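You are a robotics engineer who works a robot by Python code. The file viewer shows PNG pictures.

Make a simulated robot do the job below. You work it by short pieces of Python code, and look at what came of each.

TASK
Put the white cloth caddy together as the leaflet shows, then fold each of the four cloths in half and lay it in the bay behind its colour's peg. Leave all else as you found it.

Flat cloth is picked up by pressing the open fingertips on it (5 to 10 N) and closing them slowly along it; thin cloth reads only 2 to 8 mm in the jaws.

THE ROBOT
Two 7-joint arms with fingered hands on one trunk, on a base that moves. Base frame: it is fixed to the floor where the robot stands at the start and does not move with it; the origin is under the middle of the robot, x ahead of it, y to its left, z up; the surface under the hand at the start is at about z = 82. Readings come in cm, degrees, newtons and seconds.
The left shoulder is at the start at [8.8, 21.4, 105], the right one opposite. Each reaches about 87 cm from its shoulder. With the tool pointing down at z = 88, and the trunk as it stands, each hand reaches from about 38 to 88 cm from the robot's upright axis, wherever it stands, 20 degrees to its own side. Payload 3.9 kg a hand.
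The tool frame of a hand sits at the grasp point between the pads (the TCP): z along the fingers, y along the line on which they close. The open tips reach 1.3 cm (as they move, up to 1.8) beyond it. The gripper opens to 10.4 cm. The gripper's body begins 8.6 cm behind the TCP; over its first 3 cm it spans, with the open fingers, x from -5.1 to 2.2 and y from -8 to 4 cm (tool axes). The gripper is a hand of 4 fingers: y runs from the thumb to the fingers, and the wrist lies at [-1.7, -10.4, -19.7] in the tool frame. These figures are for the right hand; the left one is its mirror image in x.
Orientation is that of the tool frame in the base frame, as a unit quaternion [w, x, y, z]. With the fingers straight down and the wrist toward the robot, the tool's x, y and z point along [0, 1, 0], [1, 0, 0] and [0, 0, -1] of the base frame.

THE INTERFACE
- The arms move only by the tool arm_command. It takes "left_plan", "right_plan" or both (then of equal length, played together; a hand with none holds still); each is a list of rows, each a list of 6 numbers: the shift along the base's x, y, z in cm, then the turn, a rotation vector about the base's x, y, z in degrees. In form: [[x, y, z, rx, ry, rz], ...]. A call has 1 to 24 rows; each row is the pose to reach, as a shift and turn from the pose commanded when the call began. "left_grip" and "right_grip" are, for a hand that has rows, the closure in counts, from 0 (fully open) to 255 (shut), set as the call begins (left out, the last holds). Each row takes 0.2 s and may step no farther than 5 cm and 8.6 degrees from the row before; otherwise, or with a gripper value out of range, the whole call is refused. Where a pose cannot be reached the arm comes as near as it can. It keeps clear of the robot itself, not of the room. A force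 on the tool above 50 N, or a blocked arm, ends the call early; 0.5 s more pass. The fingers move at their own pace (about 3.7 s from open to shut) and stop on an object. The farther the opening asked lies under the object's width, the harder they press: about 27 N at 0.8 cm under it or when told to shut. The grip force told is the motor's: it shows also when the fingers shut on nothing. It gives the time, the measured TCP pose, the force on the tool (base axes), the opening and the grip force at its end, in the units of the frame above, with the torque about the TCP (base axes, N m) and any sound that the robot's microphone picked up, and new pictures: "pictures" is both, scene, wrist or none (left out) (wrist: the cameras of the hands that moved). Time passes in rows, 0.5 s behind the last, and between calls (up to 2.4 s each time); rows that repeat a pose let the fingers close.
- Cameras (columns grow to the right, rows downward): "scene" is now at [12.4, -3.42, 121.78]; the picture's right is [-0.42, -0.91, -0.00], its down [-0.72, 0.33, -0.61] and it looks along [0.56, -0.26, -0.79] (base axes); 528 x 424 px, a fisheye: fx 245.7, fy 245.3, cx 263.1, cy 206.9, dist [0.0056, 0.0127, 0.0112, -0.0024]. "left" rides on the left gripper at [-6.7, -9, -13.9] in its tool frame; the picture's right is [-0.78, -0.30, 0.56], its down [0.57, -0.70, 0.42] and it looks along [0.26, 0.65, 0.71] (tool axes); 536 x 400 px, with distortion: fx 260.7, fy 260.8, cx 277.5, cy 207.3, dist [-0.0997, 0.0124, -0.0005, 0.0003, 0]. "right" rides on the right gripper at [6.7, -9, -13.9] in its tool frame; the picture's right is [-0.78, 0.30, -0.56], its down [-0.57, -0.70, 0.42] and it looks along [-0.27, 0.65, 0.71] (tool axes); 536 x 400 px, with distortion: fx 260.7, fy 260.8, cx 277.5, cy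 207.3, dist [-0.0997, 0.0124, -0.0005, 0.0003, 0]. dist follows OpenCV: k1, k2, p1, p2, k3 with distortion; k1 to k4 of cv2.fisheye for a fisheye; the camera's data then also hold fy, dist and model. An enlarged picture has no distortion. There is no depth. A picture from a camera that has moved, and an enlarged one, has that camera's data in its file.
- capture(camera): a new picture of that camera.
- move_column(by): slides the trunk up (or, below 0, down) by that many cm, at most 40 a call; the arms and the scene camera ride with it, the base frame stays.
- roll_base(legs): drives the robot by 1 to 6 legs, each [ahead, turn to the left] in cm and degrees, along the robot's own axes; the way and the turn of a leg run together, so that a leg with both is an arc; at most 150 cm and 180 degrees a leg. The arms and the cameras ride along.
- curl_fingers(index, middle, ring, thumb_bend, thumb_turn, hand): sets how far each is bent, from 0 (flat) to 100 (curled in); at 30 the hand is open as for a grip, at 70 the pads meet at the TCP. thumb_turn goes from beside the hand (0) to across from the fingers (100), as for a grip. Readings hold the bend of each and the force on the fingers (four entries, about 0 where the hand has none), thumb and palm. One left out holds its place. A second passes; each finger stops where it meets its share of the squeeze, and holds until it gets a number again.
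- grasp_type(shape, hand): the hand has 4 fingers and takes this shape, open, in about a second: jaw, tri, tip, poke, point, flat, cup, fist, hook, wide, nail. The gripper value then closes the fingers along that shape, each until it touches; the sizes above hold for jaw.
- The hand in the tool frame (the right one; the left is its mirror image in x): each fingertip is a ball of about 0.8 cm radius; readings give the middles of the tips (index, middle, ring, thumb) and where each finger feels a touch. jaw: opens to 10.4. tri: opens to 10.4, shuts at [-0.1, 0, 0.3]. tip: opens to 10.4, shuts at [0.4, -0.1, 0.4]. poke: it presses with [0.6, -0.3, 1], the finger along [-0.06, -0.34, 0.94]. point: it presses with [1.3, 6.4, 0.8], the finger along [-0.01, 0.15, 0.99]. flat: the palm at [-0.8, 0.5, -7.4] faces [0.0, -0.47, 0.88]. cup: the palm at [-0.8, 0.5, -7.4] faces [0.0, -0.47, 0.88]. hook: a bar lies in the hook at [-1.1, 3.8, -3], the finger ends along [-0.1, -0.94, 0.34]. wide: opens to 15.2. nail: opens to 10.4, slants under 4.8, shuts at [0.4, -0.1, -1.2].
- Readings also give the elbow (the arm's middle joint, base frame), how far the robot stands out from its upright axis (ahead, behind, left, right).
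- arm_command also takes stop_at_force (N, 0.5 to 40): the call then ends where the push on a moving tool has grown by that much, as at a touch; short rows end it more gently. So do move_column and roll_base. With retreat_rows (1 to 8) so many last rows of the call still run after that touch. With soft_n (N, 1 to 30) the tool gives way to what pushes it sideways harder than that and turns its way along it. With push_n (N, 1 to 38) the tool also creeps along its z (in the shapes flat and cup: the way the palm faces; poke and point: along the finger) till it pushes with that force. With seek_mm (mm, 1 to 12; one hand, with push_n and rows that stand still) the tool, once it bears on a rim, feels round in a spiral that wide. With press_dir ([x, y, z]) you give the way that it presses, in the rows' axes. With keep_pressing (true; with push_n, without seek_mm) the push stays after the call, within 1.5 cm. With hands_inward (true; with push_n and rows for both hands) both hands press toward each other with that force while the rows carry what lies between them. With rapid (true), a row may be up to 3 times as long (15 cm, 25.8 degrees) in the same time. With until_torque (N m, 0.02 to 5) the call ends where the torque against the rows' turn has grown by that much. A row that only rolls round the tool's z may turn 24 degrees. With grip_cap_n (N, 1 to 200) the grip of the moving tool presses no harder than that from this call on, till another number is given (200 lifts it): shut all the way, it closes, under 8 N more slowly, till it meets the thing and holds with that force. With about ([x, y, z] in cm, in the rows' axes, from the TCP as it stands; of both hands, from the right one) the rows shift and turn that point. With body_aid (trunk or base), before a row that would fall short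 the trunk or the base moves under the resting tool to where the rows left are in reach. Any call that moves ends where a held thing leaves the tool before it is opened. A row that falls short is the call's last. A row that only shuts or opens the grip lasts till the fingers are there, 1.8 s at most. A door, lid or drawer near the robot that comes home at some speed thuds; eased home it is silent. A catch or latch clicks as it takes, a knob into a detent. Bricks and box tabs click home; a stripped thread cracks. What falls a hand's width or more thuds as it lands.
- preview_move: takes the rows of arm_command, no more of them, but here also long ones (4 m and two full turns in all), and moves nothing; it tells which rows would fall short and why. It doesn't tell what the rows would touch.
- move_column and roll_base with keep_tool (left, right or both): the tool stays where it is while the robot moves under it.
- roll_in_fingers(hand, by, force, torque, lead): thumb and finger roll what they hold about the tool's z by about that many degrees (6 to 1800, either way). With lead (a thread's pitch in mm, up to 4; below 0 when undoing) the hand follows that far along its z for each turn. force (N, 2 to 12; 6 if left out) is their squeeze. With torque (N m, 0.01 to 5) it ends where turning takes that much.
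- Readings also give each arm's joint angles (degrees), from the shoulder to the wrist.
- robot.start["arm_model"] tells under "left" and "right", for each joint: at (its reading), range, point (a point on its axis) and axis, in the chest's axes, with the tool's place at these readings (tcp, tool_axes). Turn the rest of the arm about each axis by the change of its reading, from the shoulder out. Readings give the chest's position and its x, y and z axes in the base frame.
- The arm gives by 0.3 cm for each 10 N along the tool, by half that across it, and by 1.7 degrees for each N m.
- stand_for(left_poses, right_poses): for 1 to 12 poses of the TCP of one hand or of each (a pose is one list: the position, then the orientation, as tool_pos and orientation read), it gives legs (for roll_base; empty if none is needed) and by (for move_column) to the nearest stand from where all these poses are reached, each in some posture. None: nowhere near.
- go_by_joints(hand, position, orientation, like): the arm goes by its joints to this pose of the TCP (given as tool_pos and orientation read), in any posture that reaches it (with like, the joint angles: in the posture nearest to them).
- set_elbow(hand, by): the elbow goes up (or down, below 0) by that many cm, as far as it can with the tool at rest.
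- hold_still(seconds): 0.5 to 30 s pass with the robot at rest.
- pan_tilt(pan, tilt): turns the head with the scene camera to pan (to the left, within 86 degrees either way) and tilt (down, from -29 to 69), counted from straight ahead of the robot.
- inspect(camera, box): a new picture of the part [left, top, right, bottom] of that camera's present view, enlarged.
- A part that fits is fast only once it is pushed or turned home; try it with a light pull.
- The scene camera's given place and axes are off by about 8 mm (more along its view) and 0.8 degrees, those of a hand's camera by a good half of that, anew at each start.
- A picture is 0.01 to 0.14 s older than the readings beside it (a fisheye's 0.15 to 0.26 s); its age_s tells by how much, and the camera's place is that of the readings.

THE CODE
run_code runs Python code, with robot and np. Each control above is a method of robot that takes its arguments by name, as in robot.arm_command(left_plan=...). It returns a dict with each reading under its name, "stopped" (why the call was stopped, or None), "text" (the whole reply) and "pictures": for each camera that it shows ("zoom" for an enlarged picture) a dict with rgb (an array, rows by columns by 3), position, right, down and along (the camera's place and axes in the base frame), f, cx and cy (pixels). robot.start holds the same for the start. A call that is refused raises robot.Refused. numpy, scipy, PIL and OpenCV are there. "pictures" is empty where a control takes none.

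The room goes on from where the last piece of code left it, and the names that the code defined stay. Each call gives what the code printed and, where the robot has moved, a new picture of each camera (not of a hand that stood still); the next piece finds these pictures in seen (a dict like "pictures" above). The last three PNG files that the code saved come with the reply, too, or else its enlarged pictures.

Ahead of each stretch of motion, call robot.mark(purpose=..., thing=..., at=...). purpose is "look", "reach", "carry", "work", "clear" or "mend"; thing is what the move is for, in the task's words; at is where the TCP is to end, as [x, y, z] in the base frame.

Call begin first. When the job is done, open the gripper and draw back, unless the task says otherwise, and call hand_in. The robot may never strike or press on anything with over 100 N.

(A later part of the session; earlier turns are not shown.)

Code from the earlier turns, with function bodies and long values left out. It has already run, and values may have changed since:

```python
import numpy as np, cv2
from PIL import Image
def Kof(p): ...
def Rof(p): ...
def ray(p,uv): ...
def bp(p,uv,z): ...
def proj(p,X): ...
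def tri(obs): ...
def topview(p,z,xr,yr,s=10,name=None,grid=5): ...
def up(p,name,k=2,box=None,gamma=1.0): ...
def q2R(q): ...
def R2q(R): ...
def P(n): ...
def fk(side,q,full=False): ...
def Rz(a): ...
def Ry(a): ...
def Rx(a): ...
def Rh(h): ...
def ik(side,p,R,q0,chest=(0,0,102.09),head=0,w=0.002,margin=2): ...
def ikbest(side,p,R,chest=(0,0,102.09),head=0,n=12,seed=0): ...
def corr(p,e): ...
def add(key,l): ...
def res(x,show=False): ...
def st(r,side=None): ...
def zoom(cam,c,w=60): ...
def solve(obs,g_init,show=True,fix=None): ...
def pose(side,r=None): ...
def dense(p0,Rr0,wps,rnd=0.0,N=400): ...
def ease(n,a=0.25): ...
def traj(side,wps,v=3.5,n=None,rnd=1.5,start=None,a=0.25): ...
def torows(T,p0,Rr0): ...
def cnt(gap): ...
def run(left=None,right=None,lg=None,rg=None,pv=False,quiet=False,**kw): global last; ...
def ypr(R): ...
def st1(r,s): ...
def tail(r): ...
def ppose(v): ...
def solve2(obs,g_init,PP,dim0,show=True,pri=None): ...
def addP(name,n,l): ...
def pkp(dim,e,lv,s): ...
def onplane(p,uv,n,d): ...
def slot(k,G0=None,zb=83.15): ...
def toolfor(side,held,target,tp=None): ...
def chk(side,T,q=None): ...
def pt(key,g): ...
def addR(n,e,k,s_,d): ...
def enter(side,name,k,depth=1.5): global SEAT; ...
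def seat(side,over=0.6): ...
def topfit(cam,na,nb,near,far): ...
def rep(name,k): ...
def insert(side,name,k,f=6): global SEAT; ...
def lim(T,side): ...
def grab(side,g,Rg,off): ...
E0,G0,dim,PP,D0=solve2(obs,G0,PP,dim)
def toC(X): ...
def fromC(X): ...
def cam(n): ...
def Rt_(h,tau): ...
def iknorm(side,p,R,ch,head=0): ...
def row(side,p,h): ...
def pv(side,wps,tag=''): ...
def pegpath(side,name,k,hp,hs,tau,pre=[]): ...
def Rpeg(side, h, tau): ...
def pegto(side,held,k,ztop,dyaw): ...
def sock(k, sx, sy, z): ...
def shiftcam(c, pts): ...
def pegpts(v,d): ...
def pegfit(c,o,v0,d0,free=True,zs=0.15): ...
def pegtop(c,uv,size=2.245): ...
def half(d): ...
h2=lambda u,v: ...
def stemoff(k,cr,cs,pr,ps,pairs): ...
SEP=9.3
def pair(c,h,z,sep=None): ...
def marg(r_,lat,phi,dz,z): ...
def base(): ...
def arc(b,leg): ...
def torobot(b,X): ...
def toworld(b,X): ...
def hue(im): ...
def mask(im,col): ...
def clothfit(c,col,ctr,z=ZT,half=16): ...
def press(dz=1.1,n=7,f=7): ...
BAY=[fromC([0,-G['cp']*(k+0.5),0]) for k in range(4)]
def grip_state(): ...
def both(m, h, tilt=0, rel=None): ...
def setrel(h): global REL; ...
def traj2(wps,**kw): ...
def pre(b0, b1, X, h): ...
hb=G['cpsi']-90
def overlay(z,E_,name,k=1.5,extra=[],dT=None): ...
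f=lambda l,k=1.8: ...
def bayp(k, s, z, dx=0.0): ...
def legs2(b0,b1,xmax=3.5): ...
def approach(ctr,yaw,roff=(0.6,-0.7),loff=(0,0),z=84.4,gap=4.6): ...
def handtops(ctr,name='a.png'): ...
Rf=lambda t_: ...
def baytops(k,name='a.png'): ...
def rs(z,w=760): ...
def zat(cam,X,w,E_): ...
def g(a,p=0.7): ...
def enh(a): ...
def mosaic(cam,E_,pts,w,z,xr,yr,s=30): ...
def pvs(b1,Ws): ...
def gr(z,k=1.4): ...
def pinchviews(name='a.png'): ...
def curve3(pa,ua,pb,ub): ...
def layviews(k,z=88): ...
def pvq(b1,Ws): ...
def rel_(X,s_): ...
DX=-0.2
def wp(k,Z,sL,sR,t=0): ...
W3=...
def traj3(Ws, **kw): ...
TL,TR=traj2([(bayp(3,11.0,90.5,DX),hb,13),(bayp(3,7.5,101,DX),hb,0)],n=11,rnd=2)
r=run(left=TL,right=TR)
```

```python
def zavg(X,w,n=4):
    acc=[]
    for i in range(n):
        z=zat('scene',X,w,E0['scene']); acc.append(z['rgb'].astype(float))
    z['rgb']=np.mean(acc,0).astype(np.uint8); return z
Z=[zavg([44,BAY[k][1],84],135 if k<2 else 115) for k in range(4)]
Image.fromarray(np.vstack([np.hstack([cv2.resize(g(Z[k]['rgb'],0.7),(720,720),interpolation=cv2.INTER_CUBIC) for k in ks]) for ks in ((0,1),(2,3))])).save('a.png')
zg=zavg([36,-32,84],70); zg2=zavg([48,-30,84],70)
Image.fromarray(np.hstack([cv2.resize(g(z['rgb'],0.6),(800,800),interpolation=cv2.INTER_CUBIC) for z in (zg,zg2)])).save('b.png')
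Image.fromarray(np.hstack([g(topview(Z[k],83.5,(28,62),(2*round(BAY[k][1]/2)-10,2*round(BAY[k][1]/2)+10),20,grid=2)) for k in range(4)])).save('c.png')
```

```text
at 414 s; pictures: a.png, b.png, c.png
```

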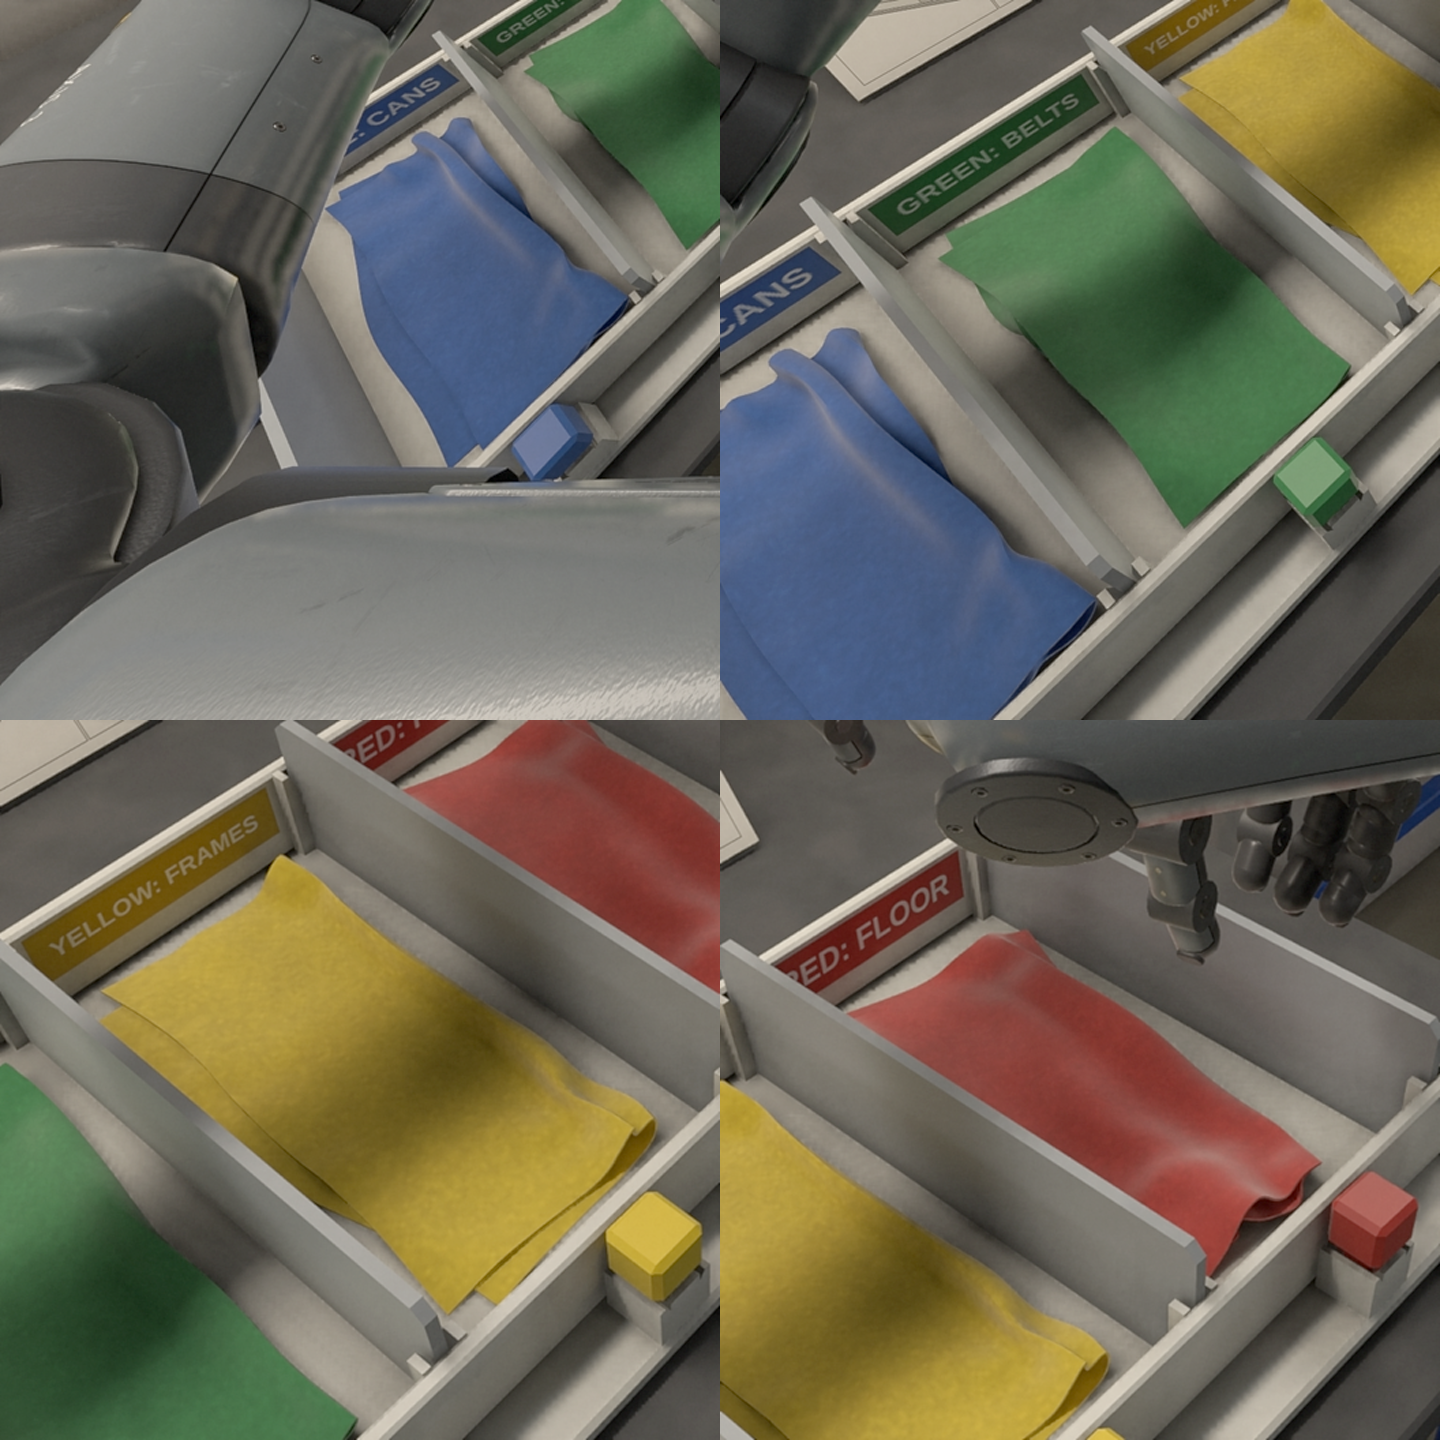

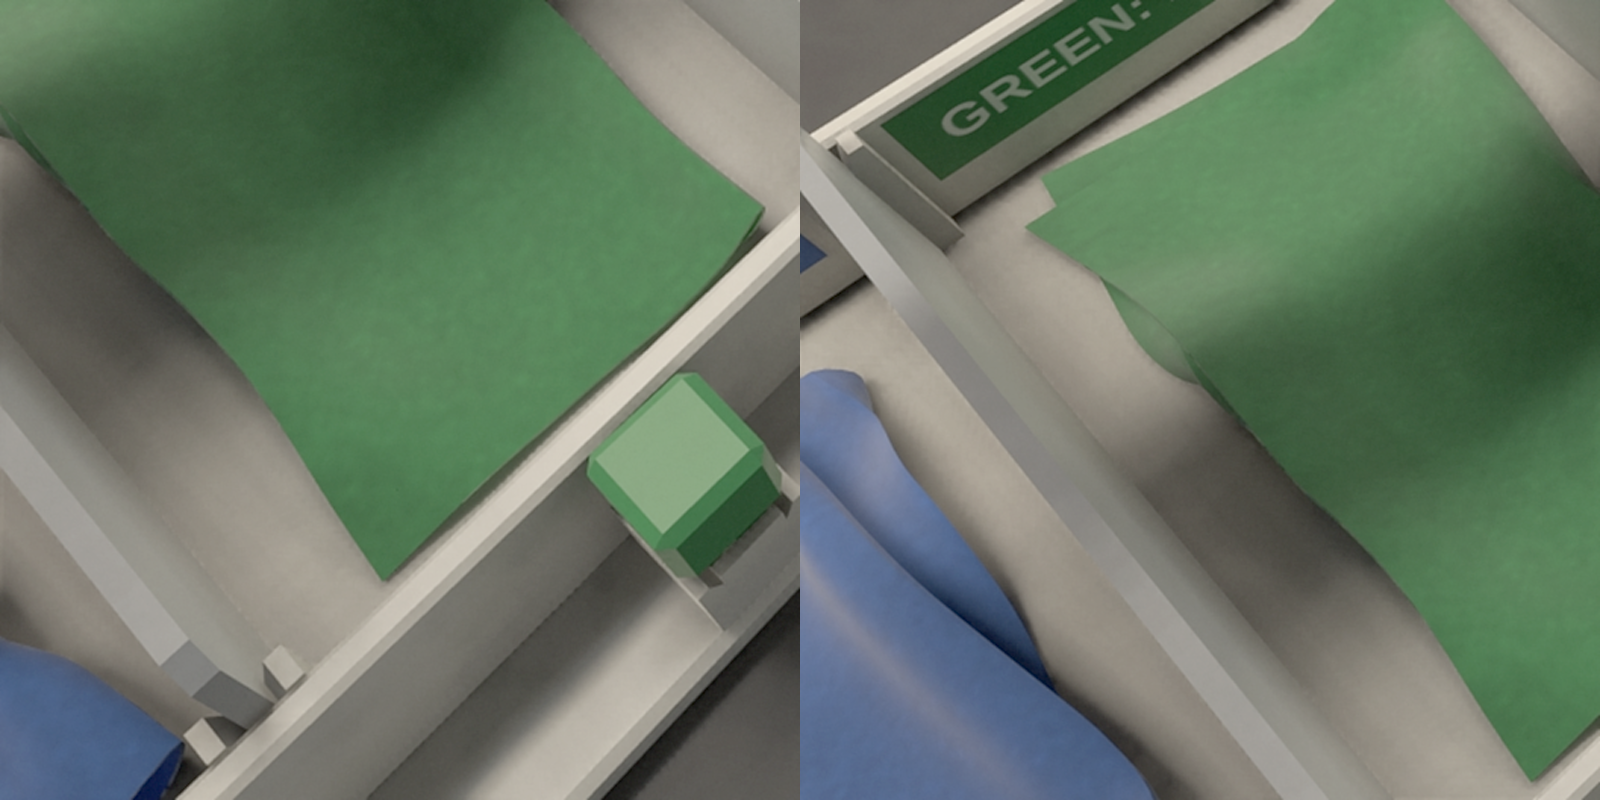

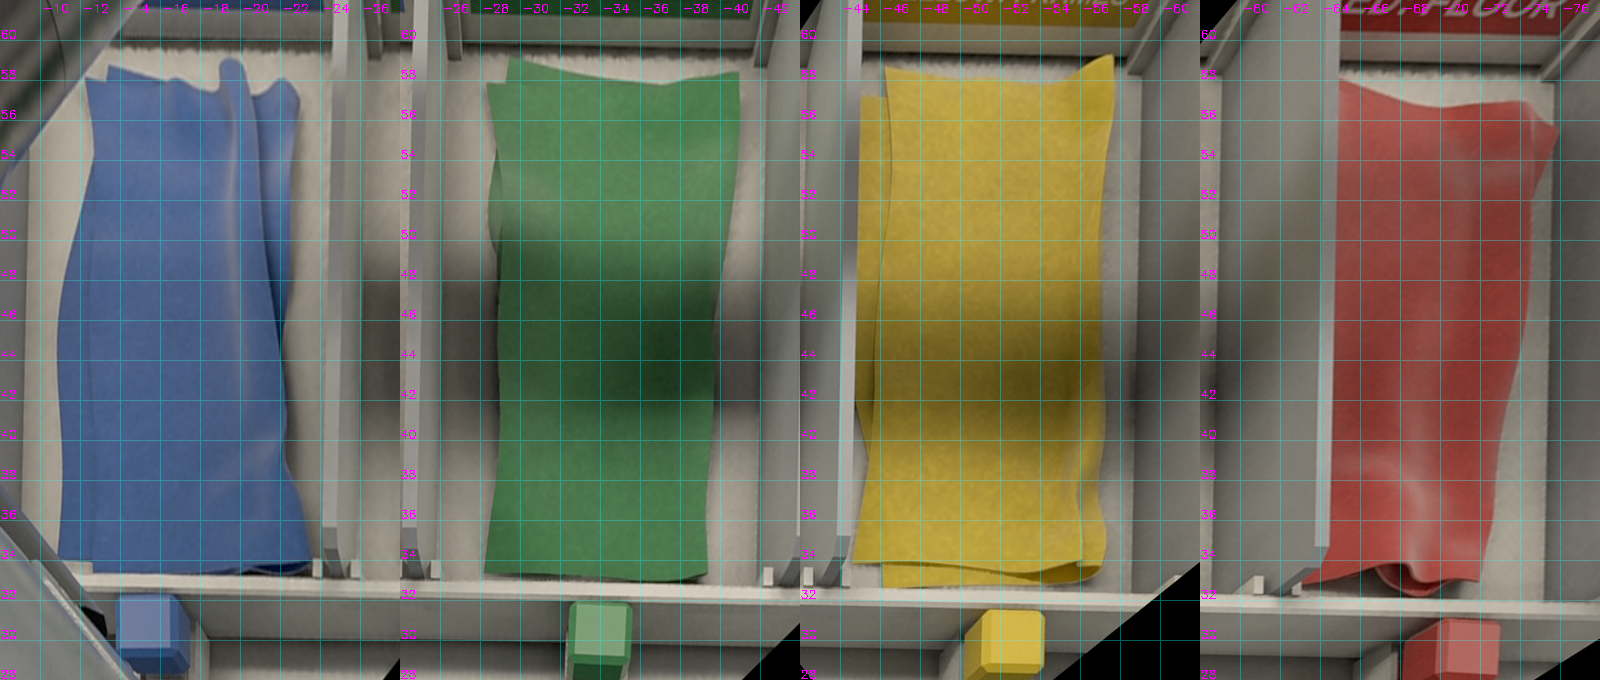

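```python
bk=-Rz(base()[2])@np.array([1.,0,0])
pl,Rl=pose('left'); pr,Rr=pose('right')
tl=pl+bk*14+[0,0,5]+Rz(base()[2])@np.array([0,5.,0]); tr=pr+bk*12+[0,0,4.5]+Rz(base()[2])@np.array([0,-8.,0])
TL=traj('left',[(tl,Rh(-72))],n=13); TR=traj('right',[(tr,Rh(-72))],n=13)
r=run(left=TL,right=TR,pv=True)
if 'every row is in reach' in r['text']:
    robot.mark(purpose="clear",thing="white cloth caddy",at=[float(v) for v in tl])
    r=run(left=TL,right=TR,lg=0,rg=0)
    c=corr(robot.capture(camera='scene')['pictures']['scene'],E0['scene']); q=proj(c,np.array([[42,-44,86.]]))[0]
    overlay(zoom('scene',q,300),E0['scene'],'a.png',2.0)
    Z=[zavg([29,BAY[k][1],86],40,2) for k in range(4)]
    Image.fromarray(np.hstack([cv2.resize(g(z['rgb'],0.7),(400,400)) for z in Z])).save('b.png')
```

```text
every row is in reach
left fingertips at the last pose, as now bent (base frame): [[48.9, -55.4, 105.3], [50.9, -54.9, 105.3], [52.8, -54.3, 105.7], [48.5, -51.1, 105.4]]
right fingertips at the last pose, as now bent (base frame): [[23.0, -64.8, 105.4], [21.1, -65.3, 105.4], [19.2, -65.9, 105.8], [20.8, -60.8, 105.5]]
left [ 49.17 -53.14 105.69] hd,rx,ry [-72.05   0.04  -0.23] F [0.0, -0.5, 0.2] T [0.08, -0.01, 0.0] gap 9.64 gf 0.1 ff [0.1, 0.1, 0.1, 0.0, 0.1, 0.0] j [44, 59, -21, 124, 63, -90, 36] elb [ 51. -13. 107.]
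right [ 21.47 -62.92 105.76] hd,rx,ry [-71.94  -0.1   -0.13] F [-0.1, 0.1, -0.2] T [-0.02, -0.01, 0.01] gap 9.54 gf 0.0 ff [0.0, 0.0, 0.0, 0.1, 0.0, 0.0] j [106, 76, -84, 144, 76, -90, 111] elb [-16. -67. 128.]
t 417.6 stopped None chest [0.84, -20.34, 114.13] base [1.25, -20.27, -51.6] {"left joints allow a turn about the tool's z of": [200.0, -160.0], "right joints allow a turn about the tool's z of": [70.0, 0.0]} []
at 420 s; pictures: scene, right, left, a.png, b.png
```

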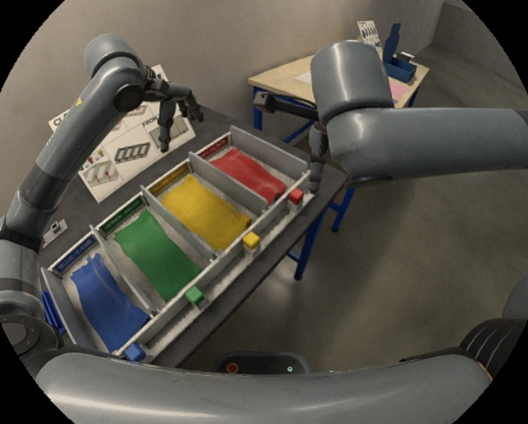

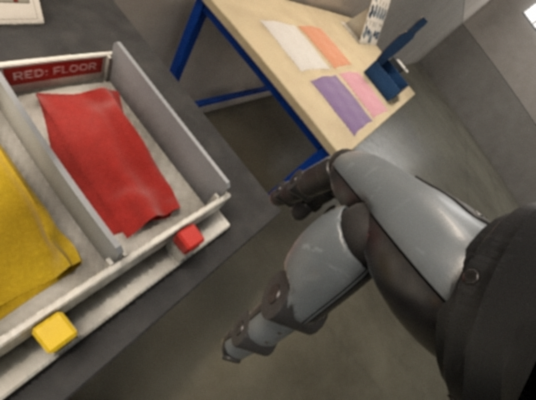

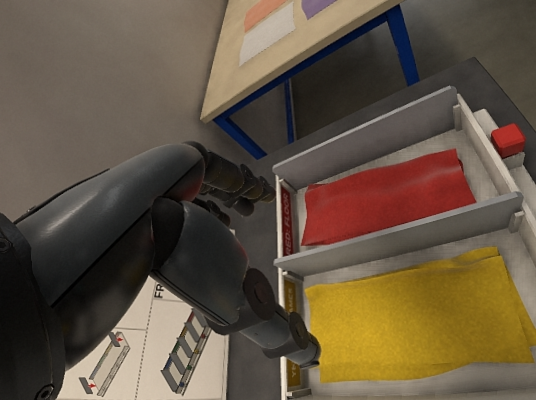

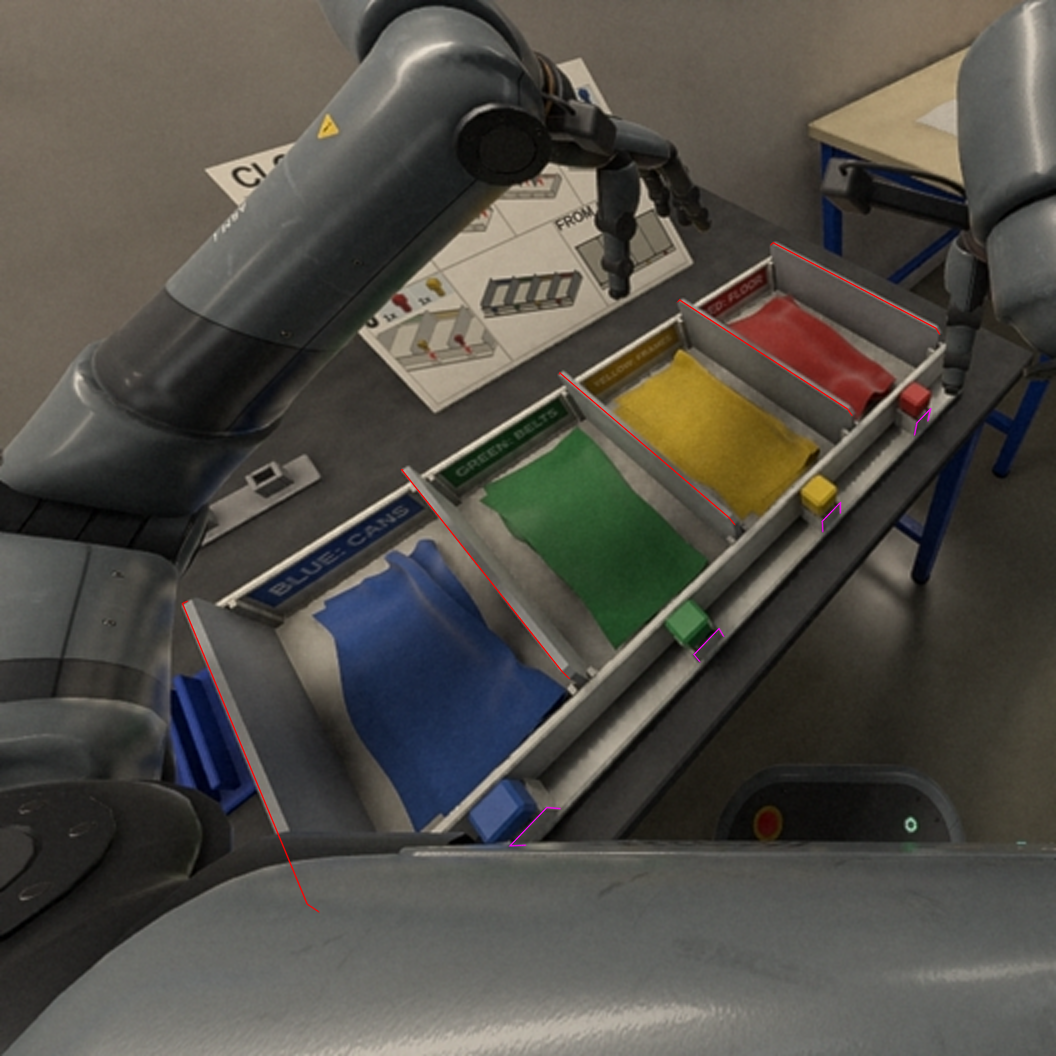

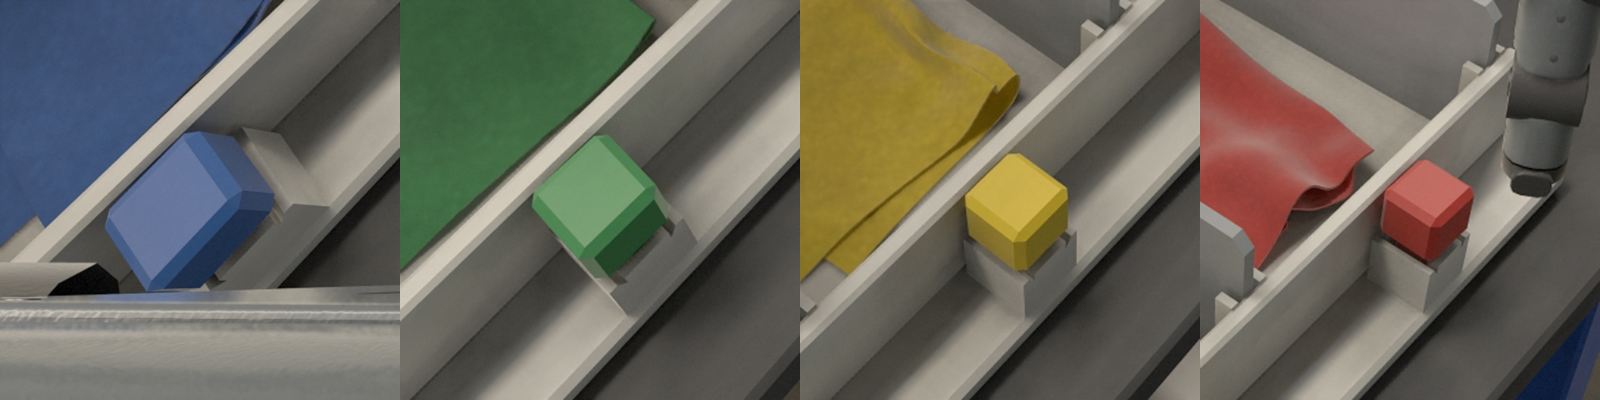

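Request:
hand_in()

```text
Handed in.
```

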